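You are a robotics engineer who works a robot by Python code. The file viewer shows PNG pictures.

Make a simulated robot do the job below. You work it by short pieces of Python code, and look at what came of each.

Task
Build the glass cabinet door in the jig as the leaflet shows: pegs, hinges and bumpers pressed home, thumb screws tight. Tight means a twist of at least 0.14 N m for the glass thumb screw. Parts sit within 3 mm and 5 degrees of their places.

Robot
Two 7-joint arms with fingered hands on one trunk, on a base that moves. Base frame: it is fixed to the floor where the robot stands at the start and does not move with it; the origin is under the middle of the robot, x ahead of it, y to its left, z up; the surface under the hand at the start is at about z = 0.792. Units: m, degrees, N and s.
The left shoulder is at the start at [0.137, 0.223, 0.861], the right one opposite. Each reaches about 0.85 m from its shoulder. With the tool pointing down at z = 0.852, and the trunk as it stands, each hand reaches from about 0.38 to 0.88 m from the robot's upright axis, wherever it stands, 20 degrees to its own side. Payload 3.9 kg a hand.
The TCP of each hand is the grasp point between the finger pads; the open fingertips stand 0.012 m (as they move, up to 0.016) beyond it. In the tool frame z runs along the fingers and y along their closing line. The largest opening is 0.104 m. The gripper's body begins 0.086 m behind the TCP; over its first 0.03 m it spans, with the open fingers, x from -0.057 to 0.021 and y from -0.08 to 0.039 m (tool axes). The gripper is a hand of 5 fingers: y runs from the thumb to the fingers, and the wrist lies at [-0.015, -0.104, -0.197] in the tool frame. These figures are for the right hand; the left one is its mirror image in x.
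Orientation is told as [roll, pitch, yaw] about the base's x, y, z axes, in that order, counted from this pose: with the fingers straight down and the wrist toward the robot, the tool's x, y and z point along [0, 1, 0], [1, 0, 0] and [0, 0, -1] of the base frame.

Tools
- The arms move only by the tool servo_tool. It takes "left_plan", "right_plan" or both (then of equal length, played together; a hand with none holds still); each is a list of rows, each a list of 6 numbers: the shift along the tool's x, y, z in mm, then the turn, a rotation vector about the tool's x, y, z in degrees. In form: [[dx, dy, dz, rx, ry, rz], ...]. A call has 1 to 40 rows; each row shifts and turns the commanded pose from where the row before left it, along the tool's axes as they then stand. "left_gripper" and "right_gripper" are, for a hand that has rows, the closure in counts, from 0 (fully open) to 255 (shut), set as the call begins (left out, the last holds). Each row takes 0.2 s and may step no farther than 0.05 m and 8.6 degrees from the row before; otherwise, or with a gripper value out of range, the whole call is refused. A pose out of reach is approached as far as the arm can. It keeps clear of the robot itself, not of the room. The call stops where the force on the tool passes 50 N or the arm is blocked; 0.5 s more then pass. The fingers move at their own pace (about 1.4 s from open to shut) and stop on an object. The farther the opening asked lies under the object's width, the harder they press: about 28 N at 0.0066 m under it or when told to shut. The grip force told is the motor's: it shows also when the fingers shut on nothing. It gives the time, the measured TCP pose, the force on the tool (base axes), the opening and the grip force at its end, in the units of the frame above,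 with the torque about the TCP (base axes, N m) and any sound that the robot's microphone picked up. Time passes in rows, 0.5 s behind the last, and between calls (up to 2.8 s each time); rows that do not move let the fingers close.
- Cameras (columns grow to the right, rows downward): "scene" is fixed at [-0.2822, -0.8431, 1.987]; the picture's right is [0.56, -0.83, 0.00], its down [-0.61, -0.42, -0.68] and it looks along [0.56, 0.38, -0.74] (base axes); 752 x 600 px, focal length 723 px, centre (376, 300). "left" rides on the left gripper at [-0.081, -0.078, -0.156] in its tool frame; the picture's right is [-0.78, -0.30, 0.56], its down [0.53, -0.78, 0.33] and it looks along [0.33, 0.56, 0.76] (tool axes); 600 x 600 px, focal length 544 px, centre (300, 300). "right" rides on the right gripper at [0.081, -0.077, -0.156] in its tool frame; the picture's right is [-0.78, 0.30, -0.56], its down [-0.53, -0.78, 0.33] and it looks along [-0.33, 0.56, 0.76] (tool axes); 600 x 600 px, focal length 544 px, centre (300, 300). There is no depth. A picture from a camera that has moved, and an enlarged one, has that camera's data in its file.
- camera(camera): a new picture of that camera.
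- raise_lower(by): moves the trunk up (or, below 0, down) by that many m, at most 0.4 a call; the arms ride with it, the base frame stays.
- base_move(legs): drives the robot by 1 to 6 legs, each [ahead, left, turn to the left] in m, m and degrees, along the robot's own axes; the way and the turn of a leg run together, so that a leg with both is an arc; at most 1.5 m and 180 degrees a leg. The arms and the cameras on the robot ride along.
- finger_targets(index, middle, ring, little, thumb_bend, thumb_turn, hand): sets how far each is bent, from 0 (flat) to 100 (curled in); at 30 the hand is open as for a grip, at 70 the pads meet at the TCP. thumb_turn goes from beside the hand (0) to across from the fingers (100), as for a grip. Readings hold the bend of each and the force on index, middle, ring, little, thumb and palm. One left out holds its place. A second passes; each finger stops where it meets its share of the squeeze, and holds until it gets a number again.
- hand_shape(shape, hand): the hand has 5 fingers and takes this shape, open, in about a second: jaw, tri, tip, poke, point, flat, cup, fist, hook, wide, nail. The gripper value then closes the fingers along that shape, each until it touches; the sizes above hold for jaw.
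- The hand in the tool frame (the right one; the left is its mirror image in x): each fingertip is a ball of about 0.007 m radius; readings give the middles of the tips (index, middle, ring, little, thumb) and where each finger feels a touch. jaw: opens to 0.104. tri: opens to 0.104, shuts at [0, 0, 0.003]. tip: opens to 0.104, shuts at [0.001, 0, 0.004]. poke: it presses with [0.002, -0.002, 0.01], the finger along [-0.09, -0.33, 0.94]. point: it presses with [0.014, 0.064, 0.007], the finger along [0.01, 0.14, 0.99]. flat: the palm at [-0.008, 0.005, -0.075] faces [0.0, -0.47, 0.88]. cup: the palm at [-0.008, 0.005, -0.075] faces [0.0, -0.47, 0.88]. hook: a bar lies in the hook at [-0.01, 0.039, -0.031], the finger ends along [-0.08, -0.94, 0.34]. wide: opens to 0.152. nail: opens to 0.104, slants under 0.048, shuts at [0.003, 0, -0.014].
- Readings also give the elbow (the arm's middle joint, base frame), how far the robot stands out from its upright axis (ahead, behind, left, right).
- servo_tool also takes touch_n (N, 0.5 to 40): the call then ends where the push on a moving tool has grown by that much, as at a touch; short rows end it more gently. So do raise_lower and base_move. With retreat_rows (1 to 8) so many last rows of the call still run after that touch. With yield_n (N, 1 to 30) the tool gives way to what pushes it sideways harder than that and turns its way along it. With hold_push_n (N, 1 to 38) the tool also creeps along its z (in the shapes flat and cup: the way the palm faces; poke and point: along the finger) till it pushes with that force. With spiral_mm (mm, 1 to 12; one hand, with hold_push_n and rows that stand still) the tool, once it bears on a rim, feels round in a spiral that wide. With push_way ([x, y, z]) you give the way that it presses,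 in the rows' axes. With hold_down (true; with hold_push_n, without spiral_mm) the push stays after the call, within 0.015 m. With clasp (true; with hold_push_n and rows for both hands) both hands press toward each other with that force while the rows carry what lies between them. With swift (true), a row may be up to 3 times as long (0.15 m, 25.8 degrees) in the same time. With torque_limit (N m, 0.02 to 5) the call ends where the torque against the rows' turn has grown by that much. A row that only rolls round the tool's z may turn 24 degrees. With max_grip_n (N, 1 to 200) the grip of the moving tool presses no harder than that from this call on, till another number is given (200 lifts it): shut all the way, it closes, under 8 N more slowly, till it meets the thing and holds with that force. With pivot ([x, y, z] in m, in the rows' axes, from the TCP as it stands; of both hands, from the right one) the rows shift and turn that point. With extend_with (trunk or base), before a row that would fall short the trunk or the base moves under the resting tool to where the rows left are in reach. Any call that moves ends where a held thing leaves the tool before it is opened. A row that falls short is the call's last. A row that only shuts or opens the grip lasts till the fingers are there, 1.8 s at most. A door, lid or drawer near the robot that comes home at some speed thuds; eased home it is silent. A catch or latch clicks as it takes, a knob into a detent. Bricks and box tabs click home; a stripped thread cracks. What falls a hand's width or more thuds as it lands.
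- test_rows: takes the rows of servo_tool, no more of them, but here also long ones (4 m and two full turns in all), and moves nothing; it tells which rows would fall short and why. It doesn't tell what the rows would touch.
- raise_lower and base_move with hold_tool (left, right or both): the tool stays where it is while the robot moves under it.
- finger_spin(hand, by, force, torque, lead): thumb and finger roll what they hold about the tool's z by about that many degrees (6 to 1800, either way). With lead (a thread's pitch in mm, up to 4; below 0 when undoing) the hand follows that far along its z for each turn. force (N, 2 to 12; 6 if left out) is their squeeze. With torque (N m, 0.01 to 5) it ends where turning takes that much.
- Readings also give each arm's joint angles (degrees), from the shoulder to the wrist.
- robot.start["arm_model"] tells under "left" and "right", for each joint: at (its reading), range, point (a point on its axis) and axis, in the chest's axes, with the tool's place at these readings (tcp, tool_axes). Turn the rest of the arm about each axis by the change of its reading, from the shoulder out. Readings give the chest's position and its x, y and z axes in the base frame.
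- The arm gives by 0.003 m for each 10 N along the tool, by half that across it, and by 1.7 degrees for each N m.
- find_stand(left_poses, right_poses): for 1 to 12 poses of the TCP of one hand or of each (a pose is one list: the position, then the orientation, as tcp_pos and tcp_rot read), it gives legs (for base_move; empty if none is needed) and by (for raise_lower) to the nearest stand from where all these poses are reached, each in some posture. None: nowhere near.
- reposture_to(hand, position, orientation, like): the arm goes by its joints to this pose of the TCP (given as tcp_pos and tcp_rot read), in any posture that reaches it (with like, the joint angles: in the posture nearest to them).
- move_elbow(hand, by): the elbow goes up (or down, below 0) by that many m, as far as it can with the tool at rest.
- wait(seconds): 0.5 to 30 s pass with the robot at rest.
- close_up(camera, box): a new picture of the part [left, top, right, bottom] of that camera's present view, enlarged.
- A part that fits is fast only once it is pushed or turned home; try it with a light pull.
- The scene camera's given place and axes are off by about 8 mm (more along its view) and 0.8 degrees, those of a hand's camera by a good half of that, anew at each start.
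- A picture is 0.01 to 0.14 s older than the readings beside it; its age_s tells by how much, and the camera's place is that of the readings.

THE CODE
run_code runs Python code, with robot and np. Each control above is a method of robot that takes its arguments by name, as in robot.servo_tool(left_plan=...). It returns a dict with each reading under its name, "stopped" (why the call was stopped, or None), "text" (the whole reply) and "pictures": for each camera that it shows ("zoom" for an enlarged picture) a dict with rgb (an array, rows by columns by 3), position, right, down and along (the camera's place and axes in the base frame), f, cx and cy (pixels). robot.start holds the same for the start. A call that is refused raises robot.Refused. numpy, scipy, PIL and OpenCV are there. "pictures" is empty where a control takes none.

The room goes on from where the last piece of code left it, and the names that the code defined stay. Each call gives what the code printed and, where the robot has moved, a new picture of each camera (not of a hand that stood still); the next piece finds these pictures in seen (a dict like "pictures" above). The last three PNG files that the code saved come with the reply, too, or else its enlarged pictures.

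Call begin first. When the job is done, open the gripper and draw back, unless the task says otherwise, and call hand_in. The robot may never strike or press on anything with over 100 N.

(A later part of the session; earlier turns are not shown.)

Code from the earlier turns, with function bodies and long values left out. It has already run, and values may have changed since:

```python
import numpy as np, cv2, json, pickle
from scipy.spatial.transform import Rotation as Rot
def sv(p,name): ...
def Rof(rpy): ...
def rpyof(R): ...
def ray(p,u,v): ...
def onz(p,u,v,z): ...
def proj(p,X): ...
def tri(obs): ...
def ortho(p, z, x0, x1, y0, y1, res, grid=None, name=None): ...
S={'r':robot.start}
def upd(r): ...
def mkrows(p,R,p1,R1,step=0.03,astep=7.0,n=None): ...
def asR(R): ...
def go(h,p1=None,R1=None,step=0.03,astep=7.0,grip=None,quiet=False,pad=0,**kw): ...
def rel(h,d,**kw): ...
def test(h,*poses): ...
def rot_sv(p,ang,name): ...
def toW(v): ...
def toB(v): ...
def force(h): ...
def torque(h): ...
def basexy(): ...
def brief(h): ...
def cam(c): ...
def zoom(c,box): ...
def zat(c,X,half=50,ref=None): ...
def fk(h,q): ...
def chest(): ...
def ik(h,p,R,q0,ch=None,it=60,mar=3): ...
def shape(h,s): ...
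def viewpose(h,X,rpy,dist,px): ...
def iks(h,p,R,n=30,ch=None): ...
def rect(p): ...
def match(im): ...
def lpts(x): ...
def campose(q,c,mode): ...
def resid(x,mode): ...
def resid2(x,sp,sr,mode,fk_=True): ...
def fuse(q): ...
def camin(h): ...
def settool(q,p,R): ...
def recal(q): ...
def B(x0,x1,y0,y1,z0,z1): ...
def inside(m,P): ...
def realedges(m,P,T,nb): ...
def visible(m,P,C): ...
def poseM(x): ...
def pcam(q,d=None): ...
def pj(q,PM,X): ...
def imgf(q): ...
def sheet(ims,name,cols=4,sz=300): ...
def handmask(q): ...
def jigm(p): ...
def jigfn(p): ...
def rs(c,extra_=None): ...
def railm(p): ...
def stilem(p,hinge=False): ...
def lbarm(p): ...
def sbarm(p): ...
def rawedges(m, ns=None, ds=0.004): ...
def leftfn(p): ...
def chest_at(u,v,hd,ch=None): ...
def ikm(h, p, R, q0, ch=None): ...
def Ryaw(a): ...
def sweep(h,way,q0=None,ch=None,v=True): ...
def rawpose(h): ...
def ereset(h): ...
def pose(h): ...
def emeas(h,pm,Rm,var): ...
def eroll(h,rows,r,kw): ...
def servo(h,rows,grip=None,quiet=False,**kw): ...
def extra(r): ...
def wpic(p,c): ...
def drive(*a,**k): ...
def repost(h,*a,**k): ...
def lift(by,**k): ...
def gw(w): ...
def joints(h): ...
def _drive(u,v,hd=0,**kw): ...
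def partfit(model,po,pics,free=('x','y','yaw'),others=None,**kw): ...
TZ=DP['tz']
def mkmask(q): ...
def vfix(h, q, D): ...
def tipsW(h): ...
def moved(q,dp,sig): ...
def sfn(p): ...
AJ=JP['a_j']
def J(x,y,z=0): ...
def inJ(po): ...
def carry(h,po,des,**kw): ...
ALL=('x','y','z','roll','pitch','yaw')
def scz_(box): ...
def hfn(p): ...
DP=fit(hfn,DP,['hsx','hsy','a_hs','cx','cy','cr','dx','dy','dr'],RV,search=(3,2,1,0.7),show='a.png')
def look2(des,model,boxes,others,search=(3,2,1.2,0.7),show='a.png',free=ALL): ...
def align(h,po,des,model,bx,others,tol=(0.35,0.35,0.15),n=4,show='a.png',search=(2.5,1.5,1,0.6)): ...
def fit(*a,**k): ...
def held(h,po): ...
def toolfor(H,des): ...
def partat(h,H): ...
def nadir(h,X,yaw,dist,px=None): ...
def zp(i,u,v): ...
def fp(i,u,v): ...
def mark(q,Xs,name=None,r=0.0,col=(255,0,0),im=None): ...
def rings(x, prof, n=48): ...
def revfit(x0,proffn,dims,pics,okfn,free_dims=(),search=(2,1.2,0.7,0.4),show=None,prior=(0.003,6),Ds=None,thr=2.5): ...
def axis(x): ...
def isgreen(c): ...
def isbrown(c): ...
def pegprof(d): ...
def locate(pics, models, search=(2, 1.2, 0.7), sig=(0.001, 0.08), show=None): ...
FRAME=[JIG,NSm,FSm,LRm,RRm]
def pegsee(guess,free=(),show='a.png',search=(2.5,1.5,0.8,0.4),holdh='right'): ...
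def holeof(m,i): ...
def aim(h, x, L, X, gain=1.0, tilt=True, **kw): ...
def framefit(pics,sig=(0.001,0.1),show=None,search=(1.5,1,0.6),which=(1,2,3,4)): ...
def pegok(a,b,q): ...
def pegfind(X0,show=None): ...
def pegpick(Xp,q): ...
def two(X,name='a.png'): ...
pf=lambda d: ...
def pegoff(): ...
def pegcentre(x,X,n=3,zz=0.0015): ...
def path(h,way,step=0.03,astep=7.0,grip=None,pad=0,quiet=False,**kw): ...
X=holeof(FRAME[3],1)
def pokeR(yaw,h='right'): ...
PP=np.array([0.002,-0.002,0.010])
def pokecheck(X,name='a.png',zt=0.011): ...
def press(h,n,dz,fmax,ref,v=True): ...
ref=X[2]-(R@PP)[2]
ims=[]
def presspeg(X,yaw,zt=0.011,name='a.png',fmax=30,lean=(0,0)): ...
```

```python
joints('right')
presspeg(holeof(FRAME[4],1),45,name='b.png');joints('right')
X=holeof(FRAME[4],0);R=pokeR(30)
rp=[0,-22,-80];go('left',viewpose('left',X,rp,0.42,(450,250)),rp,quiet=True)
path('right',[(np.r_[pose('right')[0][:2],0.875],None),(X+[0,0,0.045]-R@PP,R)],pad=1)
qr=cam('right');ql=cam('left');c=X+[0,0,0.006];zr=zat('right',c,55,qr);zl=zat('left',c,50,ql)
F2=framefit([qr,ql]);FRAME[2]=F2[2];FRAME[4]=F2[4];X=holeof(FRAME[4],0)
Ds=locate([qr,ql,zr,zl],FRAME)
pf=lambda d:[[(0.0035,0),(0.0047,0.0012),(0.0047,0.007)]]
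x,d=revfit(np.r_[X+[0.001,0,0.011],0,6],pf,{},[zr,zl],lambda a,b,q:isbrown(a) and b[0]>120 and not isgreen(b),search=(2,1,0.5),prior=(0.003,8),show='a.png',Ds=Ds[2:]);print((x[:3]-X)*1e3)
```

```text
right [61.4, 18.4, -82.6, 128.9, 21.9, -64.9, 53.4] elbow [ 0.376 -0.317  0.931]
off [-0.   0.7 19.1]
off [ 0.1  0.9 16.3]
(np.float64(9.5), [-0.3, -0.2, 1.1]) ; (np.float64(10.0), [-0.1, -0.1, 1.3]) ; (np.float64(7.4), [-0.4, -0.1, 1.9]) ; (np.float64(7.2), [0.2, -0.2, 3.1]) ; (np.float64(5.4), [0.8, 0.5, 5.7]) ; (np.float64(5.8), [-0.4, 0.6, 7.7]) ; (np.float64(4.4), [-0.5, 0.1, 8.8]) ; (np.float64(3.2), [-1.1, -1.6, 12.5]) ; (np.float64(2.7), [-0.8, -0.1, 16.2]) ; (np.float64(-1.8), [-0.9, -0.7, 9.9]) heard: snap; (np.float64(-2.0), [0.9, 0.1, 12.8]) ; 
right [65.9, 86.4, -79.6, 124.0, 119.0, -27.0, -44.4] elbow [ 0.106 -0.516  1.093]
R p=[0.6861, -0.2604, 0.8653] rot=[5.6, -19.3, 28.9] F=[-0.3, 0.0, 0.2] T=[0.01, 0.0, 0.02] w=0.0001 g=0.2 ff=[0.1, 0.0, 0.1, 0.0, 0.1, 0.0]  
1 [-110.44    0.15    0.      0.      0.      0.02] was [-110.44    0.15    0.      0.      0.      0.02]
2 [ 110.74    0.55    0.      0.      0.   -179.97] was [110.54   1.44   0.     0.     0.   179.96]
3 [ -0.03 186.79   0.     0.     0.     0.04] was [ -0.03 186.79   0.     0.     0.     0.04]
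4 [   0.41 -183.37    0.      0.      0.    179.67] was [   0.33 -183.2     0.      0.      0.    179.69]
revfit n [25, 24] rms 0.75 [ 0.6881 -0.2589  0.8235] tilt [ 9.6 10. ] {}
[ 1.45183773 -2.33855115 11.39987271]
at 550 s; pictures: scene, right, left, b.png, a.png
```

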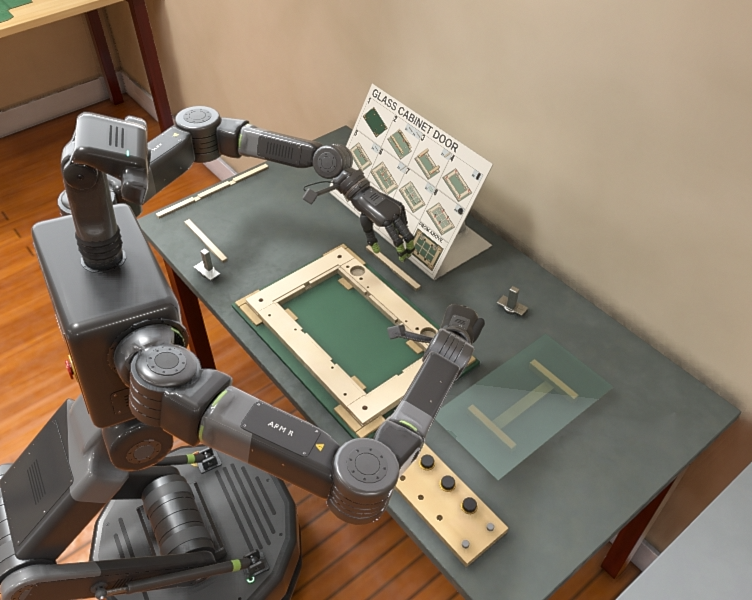

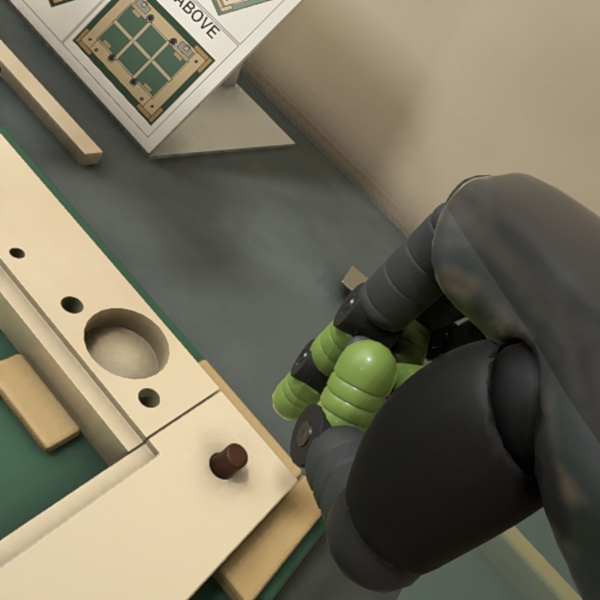

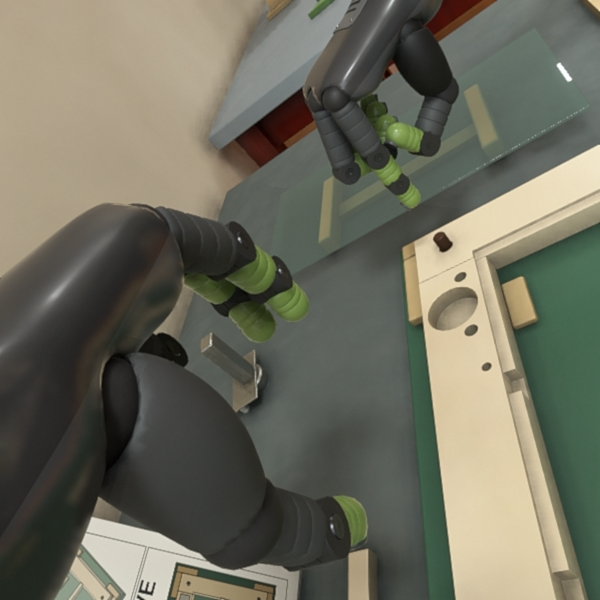

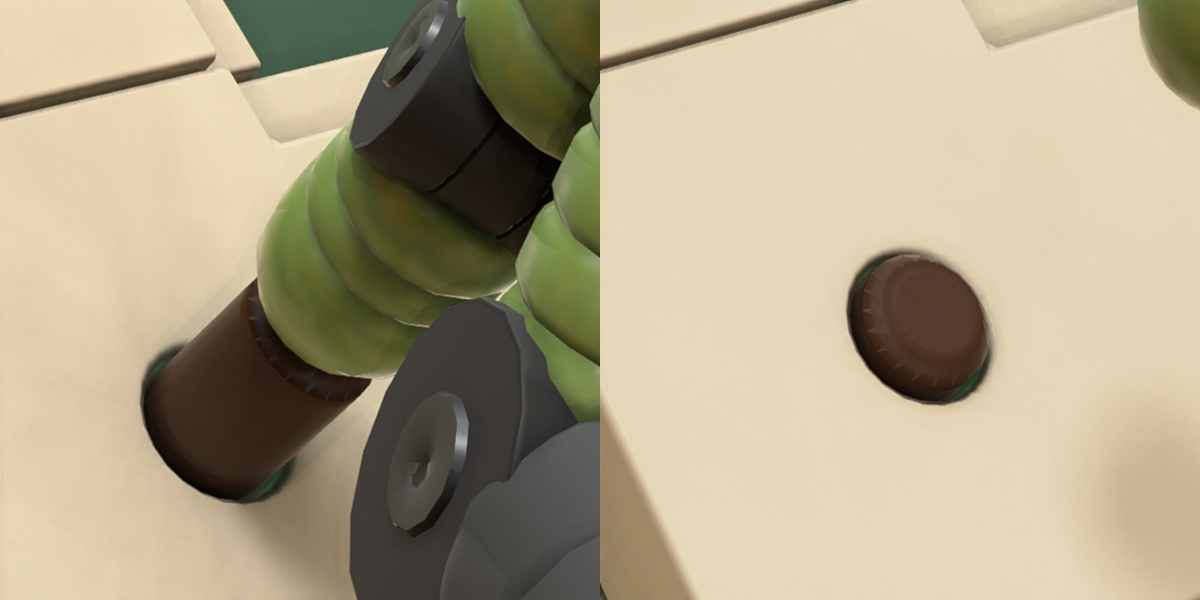

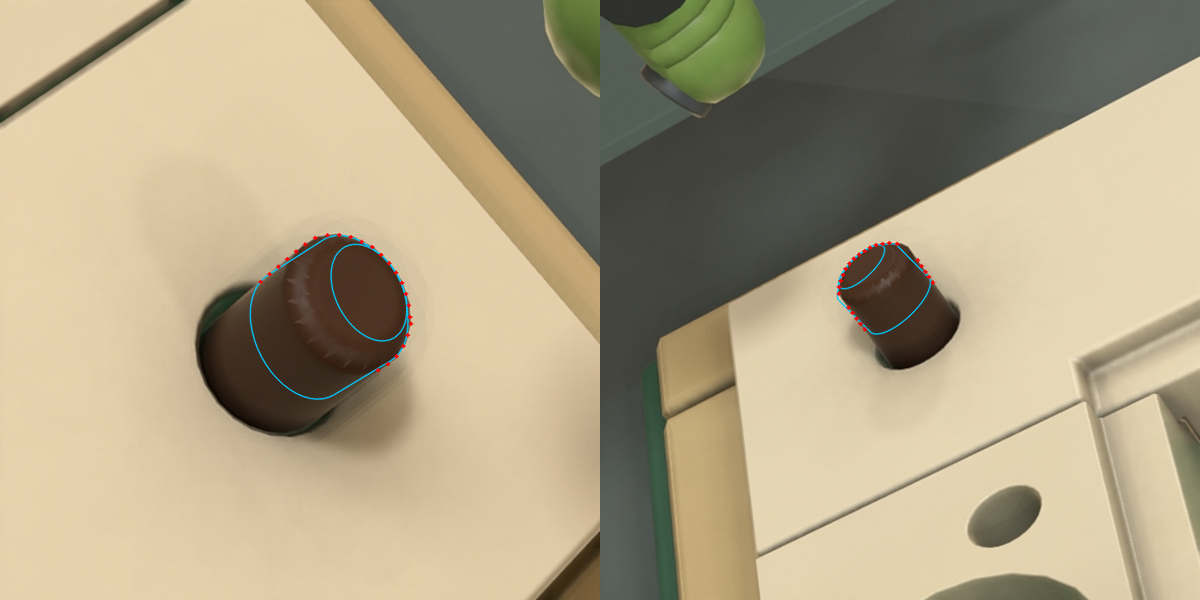

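```python
presspeg(X,30,lean=(0.0005,-0.0007));joints('right')
```

```text
off [ 3.2  0.6 18.9]
off [-0.7  0.6 15. ]
(np.float64(10.5), [0.6, 0.6, 0.2]) ; (np.float64(9.0), [-0.4, -0.2, 2.6]) ; (np.float64(8.6), [-0.3, 0.4, 3.4]) ; (np.float64(8.5), [0.3, -0.1, 4.6]) ; (np.float64(7.4), [-0.8, 0.4, 6.4]) ; (np.float64(7.0), [-1.0, 0.3, 9.6]) ; (np.float64(6.3), [-1.8, 0.7, 11.7]) ; (np.float64(4.2), [-2.1, 0.3, 11.7]) ; (np.float64(5.8), [-2.8, -0.3, 13.6]) ; (np.float64(4.9), [-3.4, 0.4, 15.1]) ; (np.float64(4.0), [-5.5, -1.2, 17.5]) ; (np.float64(3.5), [-6.3, -1.7, 20.7]) ; (np.float64(-1.9), [-2.2, -0.5, 14.8]) heard: snap; (np.float64(-2.2), [-0.2, -0.6, 17.7]) ; 
right [79.1, 54.7, -84.9, 90.0, 98.7, -26.7, -15.9] elbow [ 0.281 -0.475  1.051]
at 567 s; pictures: scene, right, a.png
```

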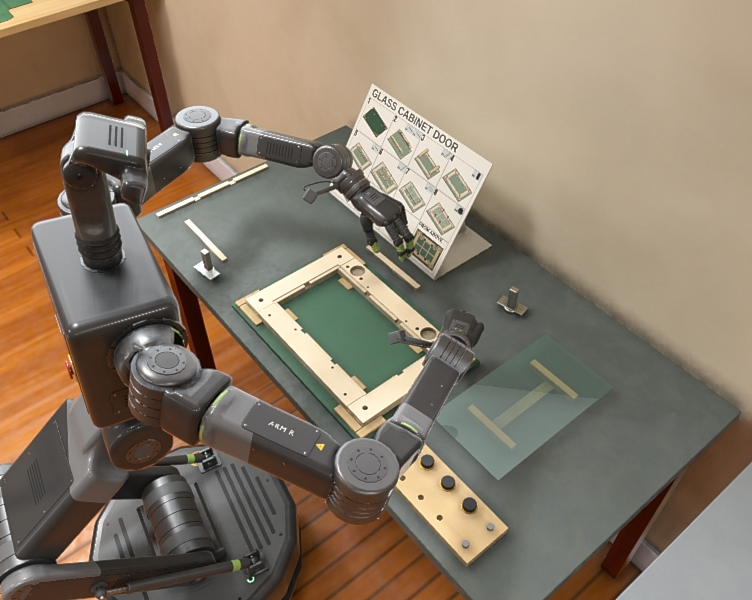

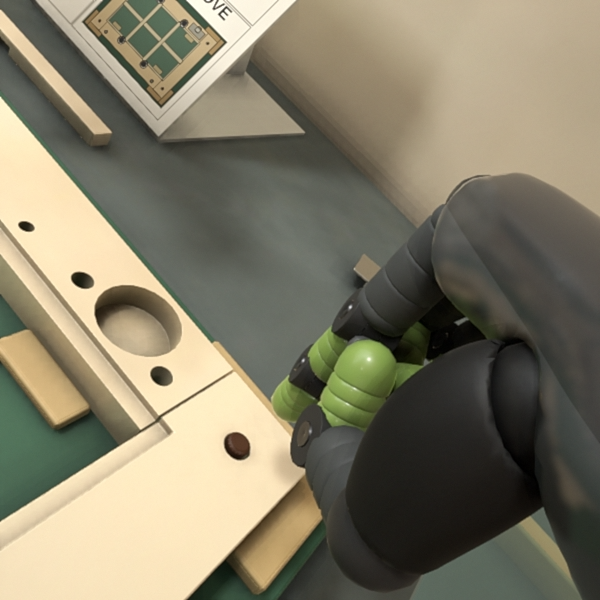

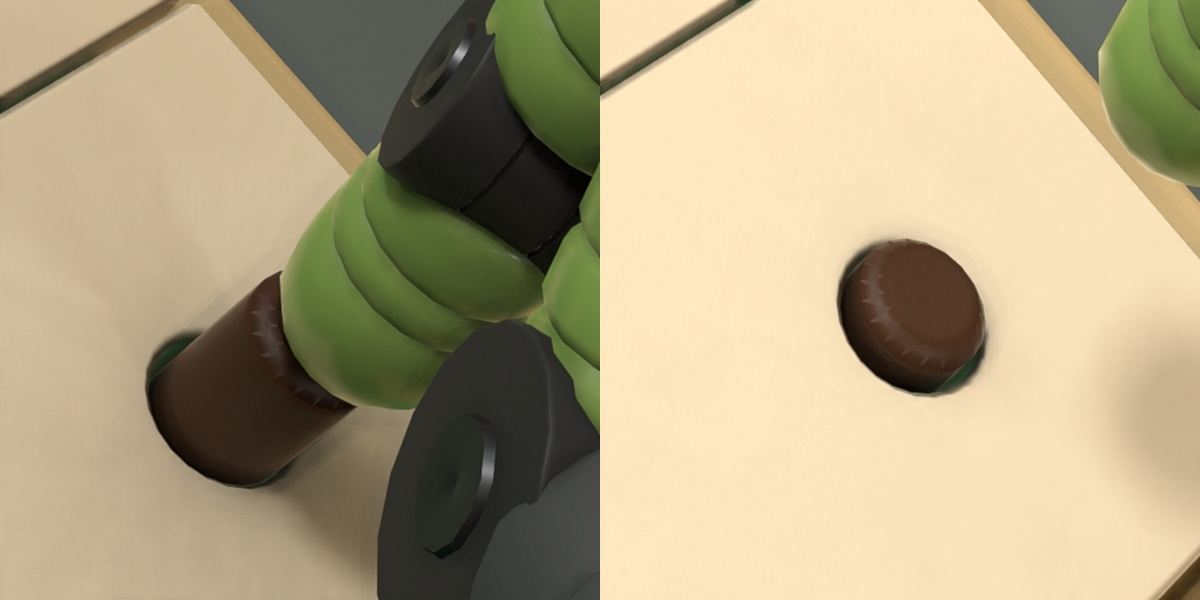

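```python
rel('right',[0,0,0.04],quiet=True);shape('right','tri')
go('left',[0.58,0.28,0.96],[0,0,-50],quiet=True)
FV=[]
for p,rpy in(([0.58,-0.27,0.90],[0,0,60]),([0.52,-0.22,0.88],[0,0,15]),([0.58,-0.10,0.89],[0,0,100]),([0.60,0.0,0.90],[0,0,-20]),([0.62,-0.05,0.90],[0,5,150])):
    q_,e_=ik('right',p,rpy,S['right_joint angles'])
    if e_>1e-3: print('skip',p);continue
    r=go('right',p,rpy,pad=2,quiet=True);FV.append(cam('right'))
path('right',[([0.58,-0.25,0.95],[0,0,90]),([0.5,-0.38,0.96],[0,0,50])],quiet=True)
for p,rpy in(([0.58,0.13,0.90],[0,0,-60]),([0.52,0.08,0.88],[0,0,-15]),([0.58,-0.04,0.89],[0,0,-100]),([0.60,-0.12,0.90],[0,0,10]),([0.62,-0.08,0.90],[0,5,-150])):
    q_,e_=ik('left',p,rpy,S['left_joint angles'])
    if e_>1e-3: print('skip',p);continue
    r=go('left',p,rpy,pad=2,quiet=True);FV.append(cam('left'))
F2=framefit(FV,search=(2.5,1.5,1,0.6),sig=(0.001,0.15),show='a.png');FRAME[:]=F2
F2=framefit(FV,search=(1,0.6),sig=(0.001,0.15));FRAME[:]=F2
Ds=locate(FV,FRAME,sig=(0.003,0.4))
for q,D in zip(FV,Ds):
    R=q['T'][1];print(q['cam'],'W',np.round(D[:3]*1e3,1),np.round(np.degrees(D[3:]),2),'tool',np.round(R.T@D[:3]*1e3,1),np.round(np.degrees(R.T@D[3:]),2))
```

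```text
R p=[0.6854, -0.2625, 0.8925] rot=[5.4, -19.2, 29.5] F=[-0.8, -0.0, 0.0] T=[0.01, 0.0, 0.0] w=0.0940 g=0.0 ff=[0.0, 0.0, 0.1, 0.0, 0.1, 0.1] None 
skip [0.52, 0.08, 0.88]
1 [-109.71    0.62    0.      0.      0.      0.05] was [-110.44    0.15    0.      0.      0.      0.02]
2 [ 110.5     0.58    0.      0.      0.   -179.96] was [ 110.74    0.55    0.      0.      0.   -179.97]
3 [  0.21 185.72   0.     0.     0.     0.11] was [ -0.03 186.79   0.     0.     0.     0.04]
4 [   0.79 -184.43    0.      0.      0.    179.98] was [   0.41 -183.37    0.      0.      0.    179.67]
1 [-109.68    0.57    0.      0.      0.      0.06] was [-109.71    0.62    0.      0.      0.      0.05]
2 [ 110.43    0.41    0.      0.      0.   -179.95] was [ 110.5     0.58    0.      0.      0.   -179.96]
3 [  0.2  185.59   0.     0.     0.     0.14] was [  0.21 185.72   0.     0.     0.     0.11]
4 [   0.79 -184.44    0.      0.      0.   -179.93] was [   0.79 -184.43    0.      0.      0.    179.98]
right W [0.8 1.3 1. ] [-0.05  0.37  0.04] tool [-0.   1.5 -1. ] [ 0.23  0.29 -0.04]
right W [1.  0.6 1.5] [ 0.02  0.34 -0.09] tool [ 0.3  1.1 -1.5] [0.32 0.11 0.09]
right W [-0.2  0.3 -0.5] [0.07 0.06 0.08] tool [0.2 0.4 0.5] [-0.08  0.05 -0.08]
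right W [ 0.2  0.4 -1.8] [-0.35 -0.15 -0.15] tool [0.4 0.1 1.8] [-0.26 -0.28  0.15]
right W [-0.7 -0.8  0.5] [-0.03 -0.2  -0.02] tool [ 1.1  0.1 -0.5] [ 0.19 -0.07  0.03]
left W [ 1.6 -1.3 -2. ] [-0.16  0.07 -0.15] tool [0.8 2.  2. ] [-0.11 -0.14  0.15]
left W [-0.5 -0.9 -0.5] [ 0.03 -0.08  0.01] tool [-0.4  1.   0.5] [ 0.04  0.07 -0.01]
left W [-0.4 -0.2  0.3] [0.02 0.14 0.03] tool [-0.2 -0.4 -0.3] [ 0.14  0.04 -0.03]
left W [0.  0.1 0.3] [ 0.04 -0.18  0.02] tool [-0.1 -0.1 -0.3] [ 0.18  0.06 -0.03]
at 612 s; pictures: scene, right, left, a.png
```

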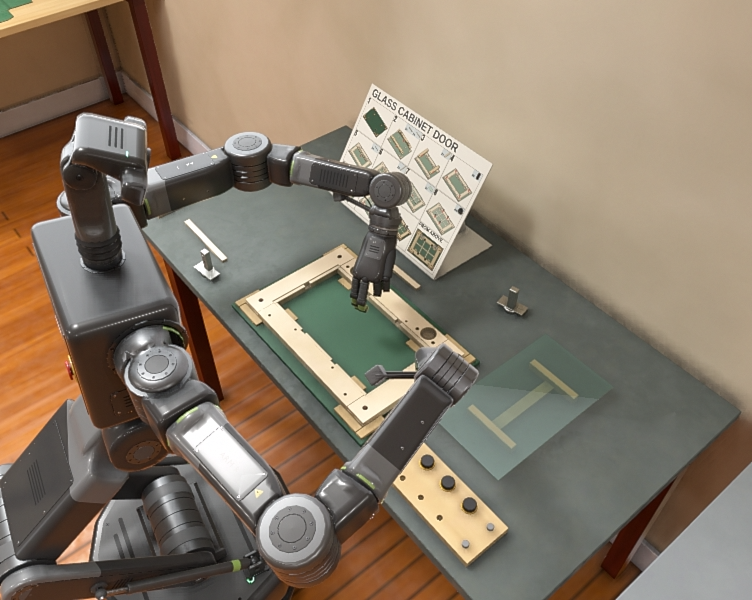

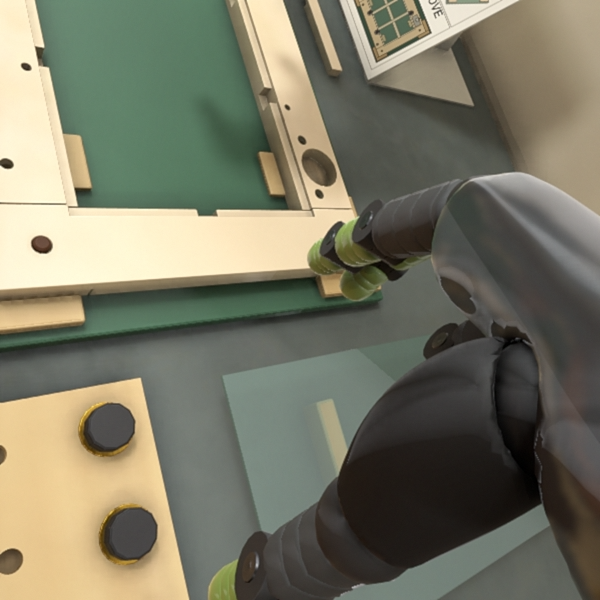

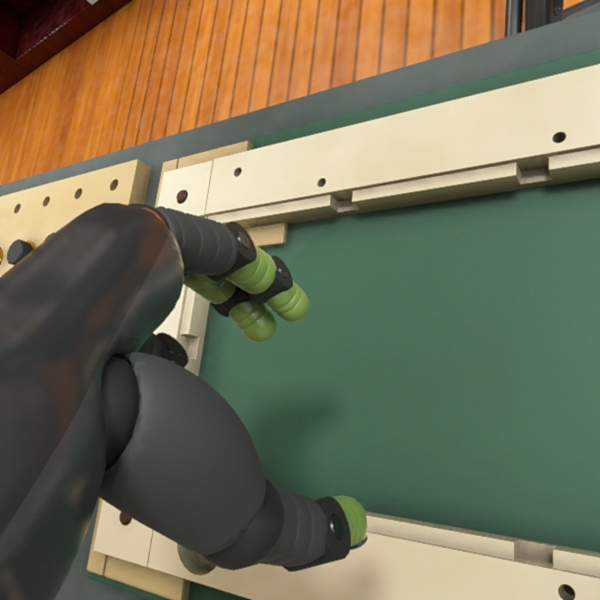

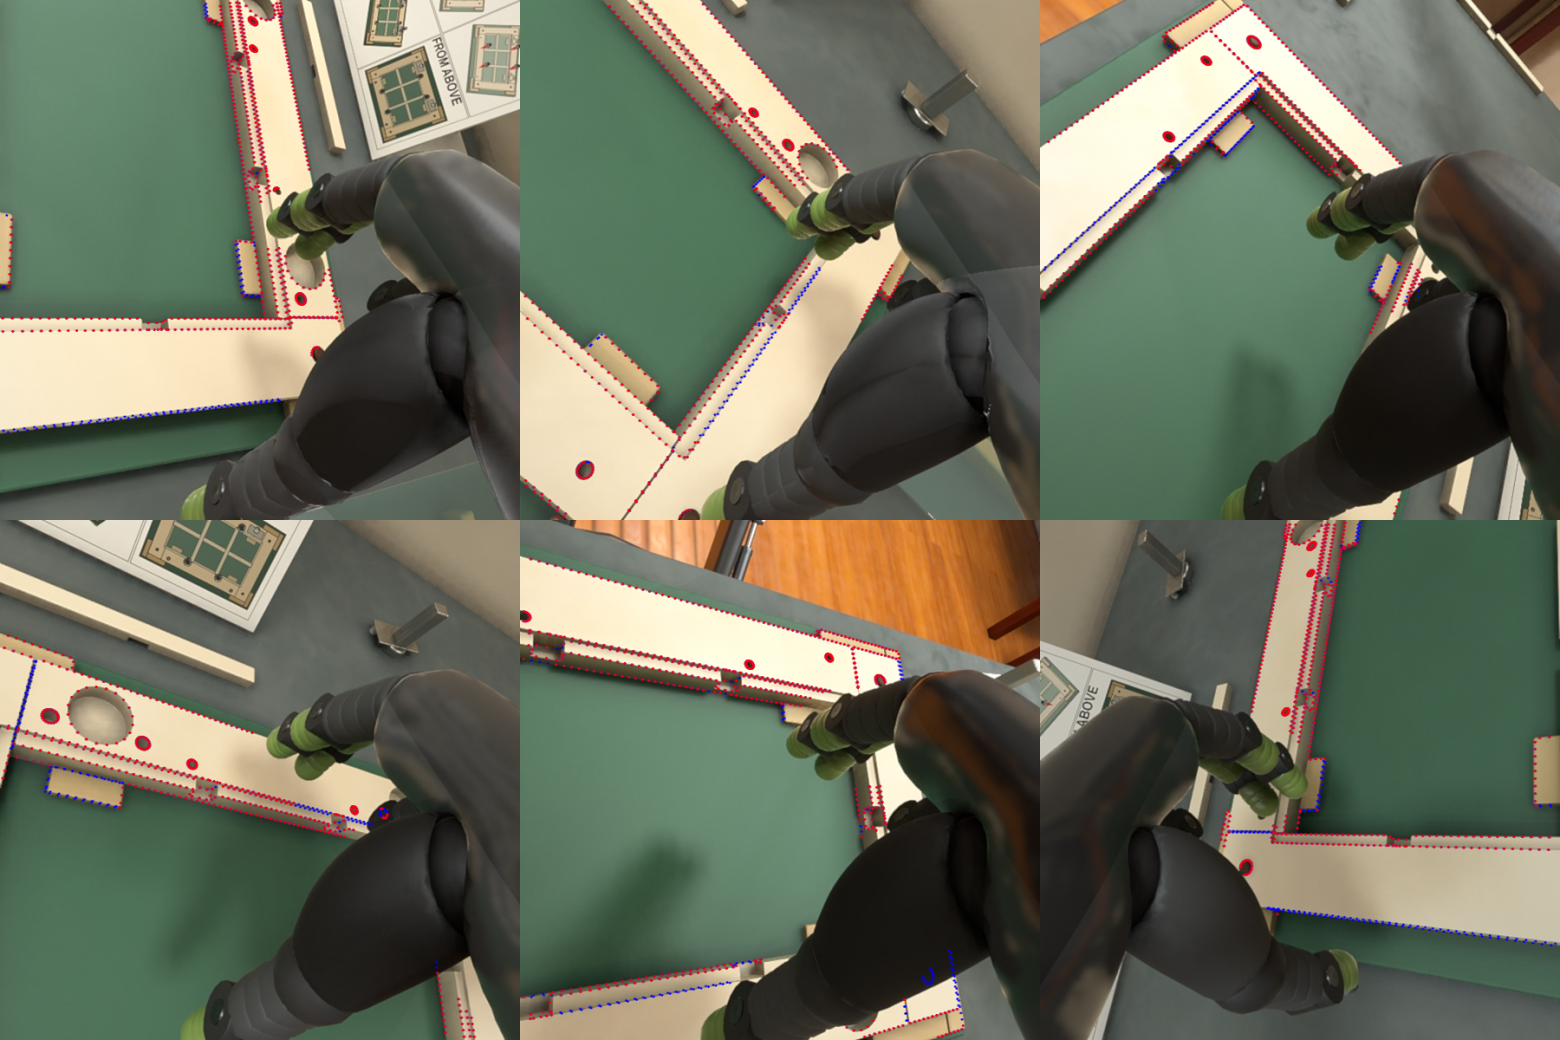

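```python
FC=dict(x=0.00042,y=0.00055,a=0.07)
def Dr(x,y,z=0):   # door frame -> work frame
    c=Rot.from_euler('z',FC['a'],degrees=True).apply([x,y,z]);return J(FC['x']+c[0],FC['y']+c[1],z)
def setframe():
    global AD
    AD=AJ+FC['a']
    FRAME[1]=([*Dr(-0.11,0),0,0,AD],stilem(DP));FRAME[2]=([*Dr(0.11,0),0,0,AD+180],stilem(DP,True))
    FRAME[3]=([*Dr(0,0.185),0,0,AD],railm(DP));FRAME[4]=([*Dr(0,-0.185),0,0,AD+180],railm(DP))
setframe()
def inJ(po): return np.r_[np.round(Rot.from_euler('z',-AD,degrees=True).apply(np.array(po[:3])-Dr(0,0))*1e3,2),np.round([po[3],po[4],(po[5]-AD+180)%360-180],2)]
print(brief('left'));print(brief('right'));joints('left')
LB=[DP['lx'],DP['ly'],TZ,0,0,DP['a_l']]
way=[([0.60,0.1,0.93],[0,0,-110]),([0.60,0.4,0.93],[0,0,-90]),([LB[0],LB[1],0.86],[0,0,LB[5]-180])]
t=test('left',*way)
if 'every row' in t['text']:
    path('left',way,grip=gw(0.03),quiet=True);go('left',[LB[0],LB[1],0.825],[0,0,LB[5]-180],pad=2);joints('left')
    q=cam('left');VERB=True
    LB,D=partfit(lbarm(DP),LB,[q],sig=(1e-5,1e-3),show='a.png');VERB=False;print(q['T'][0])
```

```text
L p=[0.6189, -0.0805, 0.9] rot=[0.1, 4.9, -150.0] F=[-0.7, 0.6, -0.4] T=[0.03, -0.0, -0.02] w=0.0695 g=0.1 ff=[0.0, 0.0, 0.0, 0.1, 0.0, 0.0]
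R p=[0.4992, -0.3814, 0.9607] rot=[0.1, 0.1, 49.9] F=[-0.1, -0.0, 0.9] T=[-0.0, 0.01, 0.05] w=0.0963 g=0.0 ff=[0.0, 0.1, 0.0, 0.0, 0.0, 0.1]
left [93.8, 7.7, -86.7, 59.5, 118.9, -89.9, -87.1] elbow [0.543 0.212 1.096]
test 16 every row is in reach
left fingertips at the last pose, as now bent (base frame): [[0.712, 0.323, 0.857], [0.728, 0.318, 0.857], [0.758, 0.359, 0.916], [0.769, 0.357, 0.922], [0.744, 0.4, 0.858]]
L p=[0.6065, 0.5475, 0.8254] rot=[-0.0, 0.1, -90.3] F=[0.0, -0.4, -0.6] T=[-0.03, 0.01, -0.05] w=0.0302 g=0.0 ff=[0.0, 0.0, 0.1, 0.0, 0.1, 0.0]  
left [74.8, 81.4, -82.3, 55.9, 130.1, -89.2, -109.9] elbow [0.341 0.553 1.089]
fit n= [118] rms 0.37 x=0.6074(0.2) y=0.5481(0.0) yaw=89.51(0.02)
 view shifts [[-0.0, -0.0, 0.0, 0.0, 0.0, 0.0]]
[0.6063742  0.54697925 0.82574529]
at 621 s; pictures: scene, left, a.png
```

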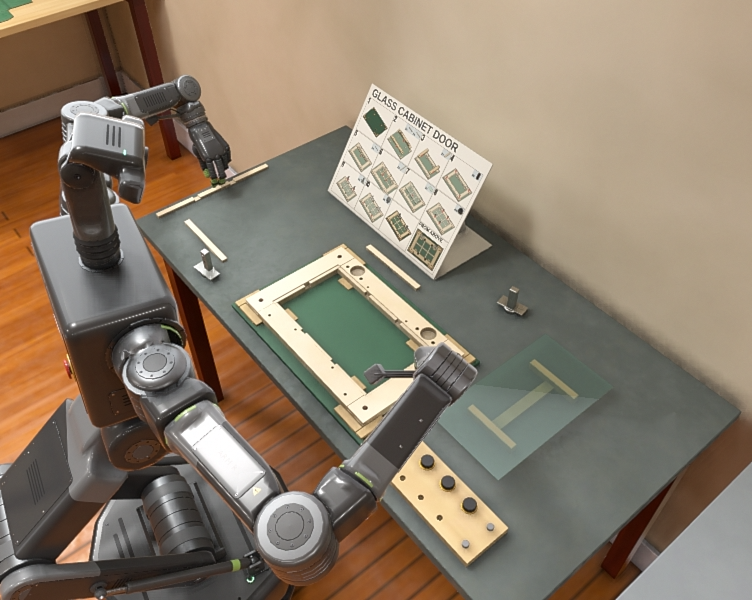

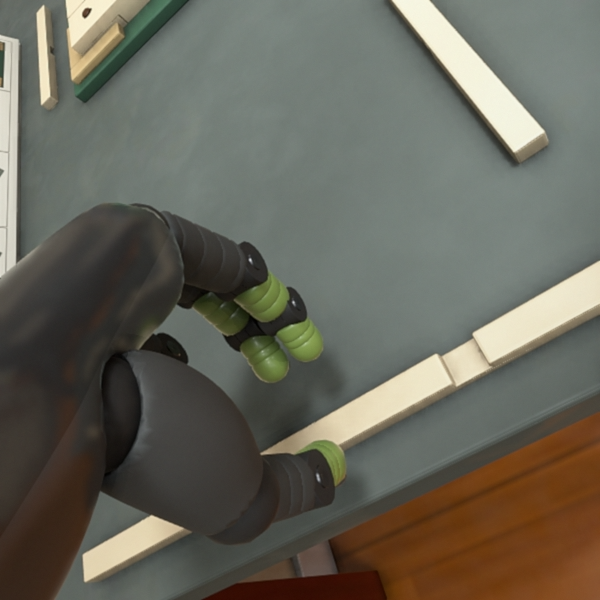

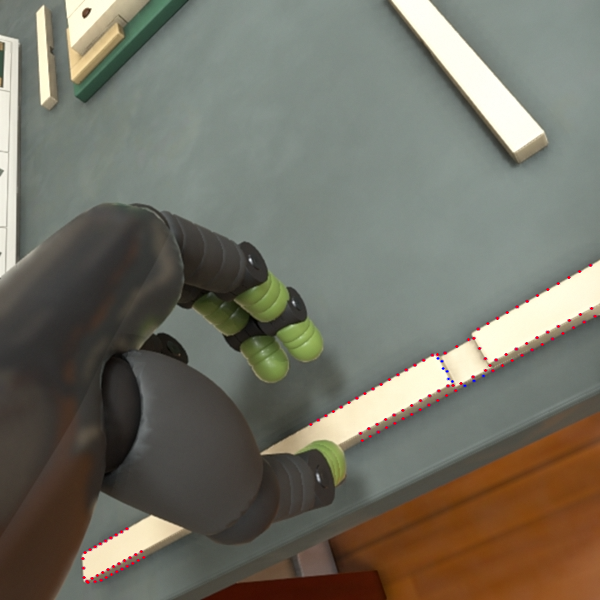

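```python
import inspect
ql=cam('left');qs=cam('scene');sv(ql,'a.png');sv(qs,'b.png');print(brief('left'),LB,lbarm(DP),sbarm(DP),DP,ALL)
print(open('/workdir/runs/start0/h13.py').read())
```

```text
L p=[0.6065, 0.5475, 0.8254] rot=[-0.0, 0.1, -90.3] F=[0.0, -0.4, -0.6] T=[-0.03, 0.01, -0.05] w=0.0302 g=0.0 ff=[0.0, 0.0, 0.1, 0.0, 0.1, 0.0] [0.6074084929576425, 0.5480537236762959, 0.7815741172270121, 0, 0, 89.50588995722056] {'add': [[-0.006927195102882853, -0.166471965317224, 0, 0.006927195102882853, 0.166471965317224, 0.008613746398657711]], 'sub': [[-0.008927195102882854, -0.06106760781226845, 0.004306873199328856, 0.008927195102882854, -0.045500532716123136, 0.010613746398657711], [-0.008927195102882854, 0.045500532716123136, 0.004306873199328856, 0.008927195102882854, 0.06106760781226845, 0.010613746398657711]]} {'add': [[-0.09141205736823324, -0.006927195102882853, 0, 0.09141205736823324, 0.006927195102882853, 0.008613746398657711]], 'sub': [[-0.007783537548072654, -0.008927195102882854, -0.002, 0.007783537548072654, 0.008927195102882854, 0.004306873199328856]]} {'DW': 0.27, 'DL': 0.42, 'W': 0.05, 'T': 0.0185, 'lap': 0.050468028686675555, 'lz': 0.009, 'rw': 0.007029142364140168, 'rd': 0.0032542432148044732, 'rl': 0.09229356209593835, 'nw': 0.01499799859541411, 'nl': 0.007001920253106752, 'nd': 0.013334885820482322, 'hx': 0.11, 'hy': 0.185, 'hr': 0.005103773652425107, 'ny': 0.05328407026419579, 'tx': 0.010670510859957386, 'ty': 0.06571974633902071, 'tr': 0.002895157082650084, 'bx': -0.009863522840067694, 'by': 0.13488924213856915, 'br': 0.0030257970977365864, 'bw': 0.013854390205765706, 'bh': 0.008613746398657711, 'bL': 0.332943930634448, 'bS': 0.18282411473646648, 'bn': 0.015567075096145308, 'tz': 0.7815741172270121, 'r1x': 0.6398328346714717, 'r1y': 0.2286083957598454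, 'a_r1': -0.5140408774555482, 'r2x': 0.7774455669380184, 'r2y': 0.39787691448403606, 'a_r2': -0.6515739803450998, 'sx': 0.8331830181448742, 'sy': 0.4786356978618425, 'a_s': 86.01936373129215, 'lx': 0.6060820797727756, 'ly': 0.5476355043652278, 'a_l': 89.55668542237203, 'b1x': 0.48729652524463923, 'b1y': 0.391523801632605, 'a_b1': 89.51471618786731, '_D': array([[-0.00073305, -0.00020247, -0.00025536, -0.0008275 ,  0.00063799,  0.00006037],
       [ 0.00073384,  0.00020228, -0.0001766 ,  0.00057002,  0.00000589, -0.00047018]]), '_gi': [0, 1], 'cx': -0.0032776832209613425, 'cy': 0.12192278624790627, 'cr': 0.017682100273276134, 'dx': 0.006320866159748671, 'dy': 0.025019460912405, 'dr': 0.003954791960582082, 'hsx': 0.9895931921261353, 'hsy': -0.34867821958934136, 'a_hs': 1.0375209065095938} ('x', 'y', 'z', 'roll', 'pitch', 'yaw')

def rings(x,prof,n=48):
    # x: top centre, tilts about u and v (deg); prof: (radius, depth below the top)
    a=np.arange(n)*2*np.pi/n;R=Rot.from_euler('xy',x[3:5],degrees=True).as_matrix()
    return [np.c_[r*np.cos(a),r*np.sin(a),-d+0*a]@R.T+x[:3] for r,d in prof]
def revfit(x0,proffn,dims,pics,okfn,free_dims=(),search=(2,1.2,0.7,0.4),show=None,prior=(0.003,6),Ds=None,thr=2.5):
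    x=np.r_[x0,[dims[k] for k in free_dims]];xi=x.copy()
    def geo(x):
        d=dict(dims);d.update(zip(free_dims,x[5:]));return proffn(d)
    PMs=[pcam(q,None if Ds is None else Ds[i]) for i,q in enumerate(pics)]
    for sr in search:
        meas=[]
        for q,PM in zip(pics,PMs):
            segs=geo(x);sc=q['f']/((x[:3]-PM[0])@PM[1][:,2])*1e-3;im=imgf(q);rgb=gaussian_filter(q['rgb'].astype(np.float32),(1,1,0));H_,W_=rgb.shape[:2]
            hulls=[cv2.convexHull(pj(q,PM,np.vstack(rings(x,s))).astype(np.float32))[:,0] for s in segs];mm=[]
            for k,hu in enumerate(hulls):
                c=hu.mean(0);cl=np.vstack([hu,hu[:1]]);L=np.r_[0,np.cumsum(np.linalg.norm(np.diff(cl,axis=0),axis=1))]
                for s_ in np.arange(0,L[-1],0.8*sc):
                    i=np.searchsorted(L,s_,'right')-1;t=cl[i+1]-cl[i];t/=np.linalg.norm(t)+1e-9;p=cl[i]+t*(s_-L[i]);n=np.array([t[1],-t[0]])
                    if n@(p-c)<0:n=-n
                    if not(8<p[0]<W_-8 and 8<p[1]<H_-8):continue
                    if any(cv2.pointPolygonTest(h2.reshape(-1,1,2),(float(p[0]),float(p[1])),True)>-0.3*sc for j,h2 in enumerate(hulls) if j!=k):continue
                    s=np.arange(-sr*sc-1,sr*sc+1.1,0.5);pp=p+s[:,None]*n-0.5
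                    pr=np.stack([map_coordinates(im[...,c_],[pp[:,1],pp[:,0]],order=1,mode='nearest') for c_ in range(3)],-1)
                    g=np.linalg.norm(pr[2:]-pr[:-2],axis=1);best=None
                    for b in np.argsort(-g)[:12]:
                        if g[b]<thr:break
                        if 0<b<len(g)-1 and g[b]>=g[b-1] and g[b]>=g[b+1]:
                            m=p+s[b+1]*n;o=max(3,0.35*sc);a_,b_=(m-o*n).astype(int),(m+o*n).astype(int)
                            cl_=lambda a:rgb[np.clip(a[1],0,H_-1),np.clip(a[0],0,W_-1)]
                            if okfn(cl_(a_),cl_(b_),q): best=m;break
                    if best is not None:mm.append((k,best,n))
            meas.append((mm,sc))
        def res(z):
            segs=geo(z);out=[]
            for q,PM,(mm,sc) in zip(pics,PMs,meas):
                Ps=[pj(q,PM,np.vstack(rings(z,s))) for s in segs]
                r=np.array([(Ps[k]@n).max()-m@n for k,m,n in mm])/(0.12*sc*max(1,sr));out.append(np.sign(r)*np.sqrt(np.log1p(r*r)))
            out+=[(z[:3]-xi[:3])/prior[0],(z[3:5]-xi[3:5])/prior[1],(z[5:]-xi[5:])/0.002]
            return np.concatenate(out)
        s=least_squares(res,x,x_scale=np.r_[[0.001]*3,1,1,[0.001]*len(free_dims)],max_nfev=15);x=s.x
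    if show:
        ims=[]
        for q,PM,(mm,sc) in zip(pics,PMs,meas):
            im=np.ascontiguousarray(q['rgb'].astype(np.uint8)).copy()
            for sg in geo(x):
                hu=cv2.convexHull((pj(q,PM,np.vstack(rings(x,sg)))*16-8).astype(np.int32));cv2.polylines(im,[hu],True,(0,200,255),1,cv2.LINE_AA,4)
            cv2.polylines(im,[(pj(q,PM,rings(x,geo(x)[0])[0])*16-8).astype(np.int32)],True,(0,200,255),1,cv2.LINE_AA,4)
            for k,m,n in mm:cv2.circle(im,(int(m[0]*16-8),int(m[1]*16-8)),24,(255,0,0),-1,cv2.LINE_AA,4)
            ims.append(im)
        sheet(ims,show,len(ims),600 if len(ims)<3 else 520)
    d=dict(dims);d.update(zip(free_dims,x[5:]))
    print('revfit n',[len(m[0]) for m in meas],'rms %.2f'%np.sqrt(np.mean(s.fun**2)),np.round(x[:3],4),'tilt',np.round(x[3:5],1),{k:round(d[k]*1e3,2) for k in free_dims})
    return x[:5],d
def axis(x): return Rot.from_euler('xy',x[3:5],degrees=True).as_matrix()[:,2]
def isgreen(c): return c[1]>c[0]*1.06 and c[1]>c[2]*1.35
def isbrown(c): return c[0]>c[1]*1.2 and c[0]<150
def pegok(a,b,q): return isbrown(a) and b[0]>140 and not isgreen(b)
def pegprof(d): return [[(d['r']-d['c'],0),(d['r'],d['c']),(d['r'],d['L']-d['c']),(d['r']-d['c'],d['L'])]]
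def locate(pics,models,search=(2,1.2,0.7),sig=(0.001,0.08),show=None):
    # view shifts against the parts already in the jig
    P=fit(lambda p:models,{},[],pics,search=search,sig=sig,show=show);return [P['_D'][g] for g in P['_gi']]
at 624 s; pictures: a.png, b.png
```

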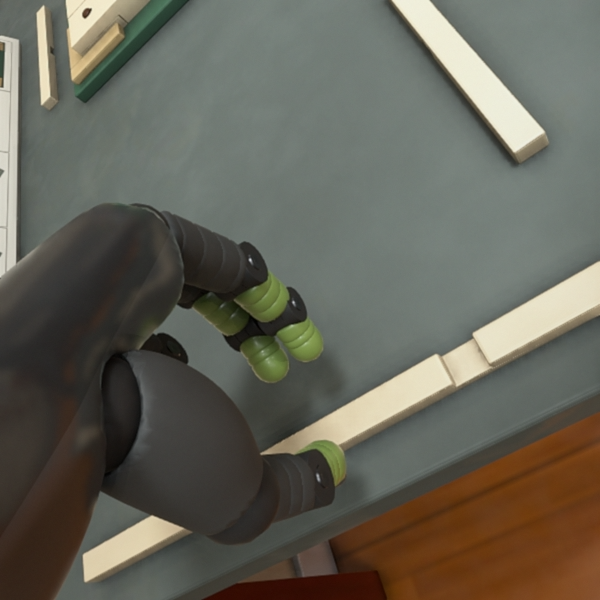

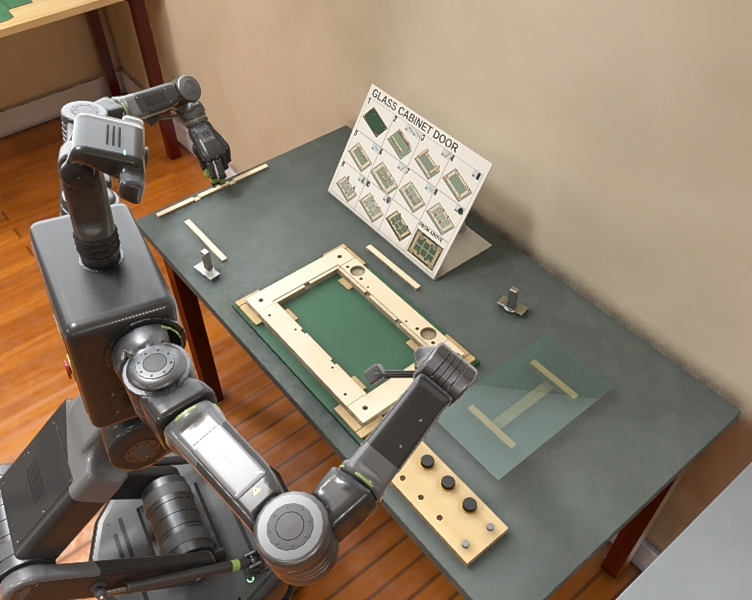

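```python
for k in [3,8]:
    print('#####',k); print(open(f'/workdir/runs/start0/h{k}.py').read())
print(np.round(tipsW('left'),4))
```

```text
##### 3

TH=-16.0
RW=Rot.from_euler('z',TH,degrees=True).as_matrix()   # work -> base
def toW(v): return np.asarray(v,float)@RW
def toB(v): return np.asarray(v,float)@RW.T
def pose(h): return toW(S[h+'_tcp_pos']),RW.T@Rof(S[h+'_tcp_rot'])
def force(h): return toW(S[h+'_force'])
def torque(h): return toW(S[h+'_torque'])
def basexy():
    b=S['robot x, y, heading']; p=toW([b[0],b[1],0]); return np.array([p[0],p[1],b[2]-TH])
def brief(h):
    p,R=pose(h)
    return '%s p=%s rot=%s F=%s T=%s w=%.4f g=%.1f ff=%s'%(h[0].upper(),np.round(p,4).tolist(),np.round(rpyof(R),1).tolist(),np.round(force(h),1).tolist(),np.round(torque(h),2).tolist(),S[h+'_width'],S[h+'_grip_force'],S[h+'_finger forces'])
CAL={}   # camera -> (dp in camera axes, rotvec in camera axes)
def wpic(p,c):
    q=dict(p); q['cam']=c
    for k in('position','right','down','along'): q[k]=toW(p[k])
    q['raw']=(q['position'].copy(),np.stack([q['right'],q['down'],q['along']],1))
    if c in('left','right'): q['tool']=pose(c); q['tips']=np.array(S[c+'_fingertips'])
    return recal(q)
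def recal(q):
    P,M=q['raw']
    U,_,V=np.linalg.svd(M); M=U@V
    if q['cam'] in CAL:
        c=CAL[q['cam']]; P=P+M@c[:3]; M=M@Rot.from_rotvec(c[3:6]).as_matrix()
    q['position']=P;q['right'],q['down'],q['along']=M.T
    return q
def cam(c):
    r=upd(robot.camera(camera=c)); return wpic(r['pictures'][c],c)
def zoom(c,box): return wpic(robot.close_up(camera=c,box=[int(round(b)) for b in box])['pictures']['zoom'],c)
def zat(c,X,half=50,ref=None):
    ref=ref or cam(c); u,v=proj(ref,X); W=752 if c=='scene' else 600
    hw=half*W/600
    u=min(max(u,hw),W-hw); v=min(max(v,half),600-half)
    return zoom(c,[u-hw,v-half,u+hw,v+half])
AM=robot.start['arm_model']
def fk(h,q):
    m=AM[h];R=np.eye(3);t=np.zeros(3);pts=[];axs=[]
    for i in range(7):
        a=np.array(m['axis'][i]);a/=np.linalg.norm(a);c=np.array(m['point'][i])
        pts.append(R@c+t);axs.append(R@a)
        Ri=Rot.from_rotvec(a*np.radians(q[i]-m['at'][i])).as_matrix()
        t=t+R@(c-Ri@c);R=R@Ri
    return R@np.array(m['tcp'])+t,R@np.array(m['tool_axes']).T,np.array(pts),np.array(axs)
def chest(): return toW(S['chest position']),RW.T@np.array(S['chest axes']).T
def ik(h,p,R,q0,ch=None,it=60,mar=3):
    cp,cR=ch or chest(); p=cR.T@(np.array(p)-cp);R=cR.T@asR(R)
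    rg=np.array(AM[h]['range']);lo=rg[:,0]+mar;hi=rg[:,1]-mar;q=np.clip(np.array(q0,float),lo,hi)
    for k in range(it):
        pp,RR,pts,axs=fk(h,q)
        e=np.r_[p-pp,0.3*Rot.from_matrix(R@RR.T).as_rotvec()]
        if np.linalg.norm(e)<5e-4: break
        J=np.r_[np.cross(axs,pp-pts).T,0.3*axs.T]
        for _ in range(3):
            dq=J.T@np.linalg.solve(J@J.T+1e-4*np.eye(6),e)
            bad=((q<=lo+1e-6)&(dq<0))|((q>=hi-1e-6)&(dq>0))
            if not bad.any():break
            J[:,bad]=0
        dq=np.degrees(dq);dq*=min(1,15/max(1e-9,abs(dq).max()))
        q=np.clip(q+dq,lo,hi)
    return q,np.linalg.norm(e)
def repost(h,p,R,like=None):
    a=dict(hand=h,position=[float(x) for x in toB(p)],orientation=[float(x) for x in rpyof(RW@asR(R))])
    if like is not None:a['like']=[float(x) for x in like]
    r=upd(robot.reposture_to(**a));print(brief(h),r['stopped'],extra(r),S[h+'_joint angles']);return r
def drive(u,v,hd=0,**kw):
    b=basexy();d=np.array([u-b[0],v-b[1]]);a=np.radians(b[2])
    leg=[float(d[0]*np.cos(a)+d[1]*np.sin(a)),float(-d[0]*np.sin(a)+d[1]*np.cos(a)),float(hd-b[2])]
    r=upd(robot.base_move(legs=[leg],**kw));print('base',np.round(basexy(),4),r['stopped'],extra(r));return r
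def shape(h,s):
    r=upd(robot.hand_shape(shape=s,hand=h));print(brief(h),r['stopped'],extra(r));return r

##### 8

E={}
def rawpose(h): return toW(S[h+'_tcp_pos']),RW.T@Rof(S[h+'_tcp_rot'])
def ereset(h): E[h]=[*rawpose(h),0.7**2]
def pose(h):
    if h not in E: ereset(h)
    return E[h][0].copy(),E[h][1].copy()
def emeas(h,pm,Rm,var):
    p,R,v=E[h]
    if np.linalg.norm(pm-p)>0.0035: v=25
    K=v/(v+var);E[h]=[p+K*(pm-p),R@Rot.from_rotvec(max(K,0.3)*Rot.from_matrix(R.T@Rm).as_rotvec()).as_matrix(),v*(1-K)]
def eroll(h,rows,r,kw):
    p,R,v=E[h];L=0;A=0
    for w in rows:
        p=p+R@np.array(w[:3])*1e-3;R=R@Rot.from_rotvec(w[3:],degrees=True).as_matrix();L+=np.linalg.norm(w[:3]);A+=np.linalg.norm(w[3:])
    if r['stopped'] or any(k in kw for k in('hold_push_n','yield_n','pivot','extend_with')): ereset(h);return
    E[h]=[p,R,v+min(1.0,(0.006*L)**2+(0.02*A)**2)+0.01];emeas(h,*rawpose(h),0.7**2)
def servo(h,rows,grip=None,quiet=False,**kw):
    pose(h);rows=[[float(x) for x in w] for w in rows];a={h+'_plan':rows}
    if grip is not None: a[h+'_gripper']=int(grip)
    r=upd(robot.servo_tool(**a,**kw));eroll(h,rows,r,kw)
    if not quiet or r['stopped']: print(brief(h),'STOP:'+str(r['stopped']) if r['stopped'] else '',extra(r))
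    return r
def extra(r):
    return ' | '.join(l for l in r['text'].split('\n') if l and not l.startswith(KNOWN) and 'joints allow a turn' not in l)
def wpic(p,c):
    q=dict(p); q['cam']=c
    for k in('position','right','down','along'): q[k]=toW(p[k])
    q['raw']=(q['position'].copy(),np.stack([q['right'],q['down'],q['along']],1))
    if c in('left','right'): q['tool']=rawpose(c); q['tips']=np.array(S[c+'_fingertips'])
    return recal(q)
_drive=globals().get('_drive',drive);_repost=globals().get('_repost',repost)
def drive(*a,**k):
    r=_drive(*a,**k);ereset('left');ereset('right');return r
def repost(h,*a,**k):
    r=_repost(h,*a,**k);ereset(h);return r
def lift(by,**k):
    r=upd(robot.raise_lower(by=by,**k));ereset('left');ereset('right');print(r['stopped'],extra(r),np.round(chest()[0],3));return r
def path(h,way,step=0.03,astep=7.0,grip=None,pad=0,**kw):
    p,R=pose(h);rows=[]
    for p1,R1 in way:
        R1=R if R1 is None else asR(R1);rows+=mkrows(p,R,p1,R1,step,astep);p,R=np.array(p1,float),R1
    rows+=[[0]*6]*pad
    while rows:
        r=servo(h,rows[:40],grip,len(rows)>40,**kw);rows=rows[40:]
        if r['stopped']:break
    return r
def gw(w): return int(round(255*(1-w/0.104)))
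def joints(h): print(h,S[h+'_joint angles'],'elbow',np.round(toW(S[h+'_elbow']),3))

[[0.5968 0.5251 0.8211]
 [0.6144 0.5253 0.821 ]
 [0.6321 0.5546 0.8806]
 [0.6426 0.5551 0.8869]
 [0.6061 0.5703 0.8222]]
at 624 s; pictures: none, as the robot has not moved
```

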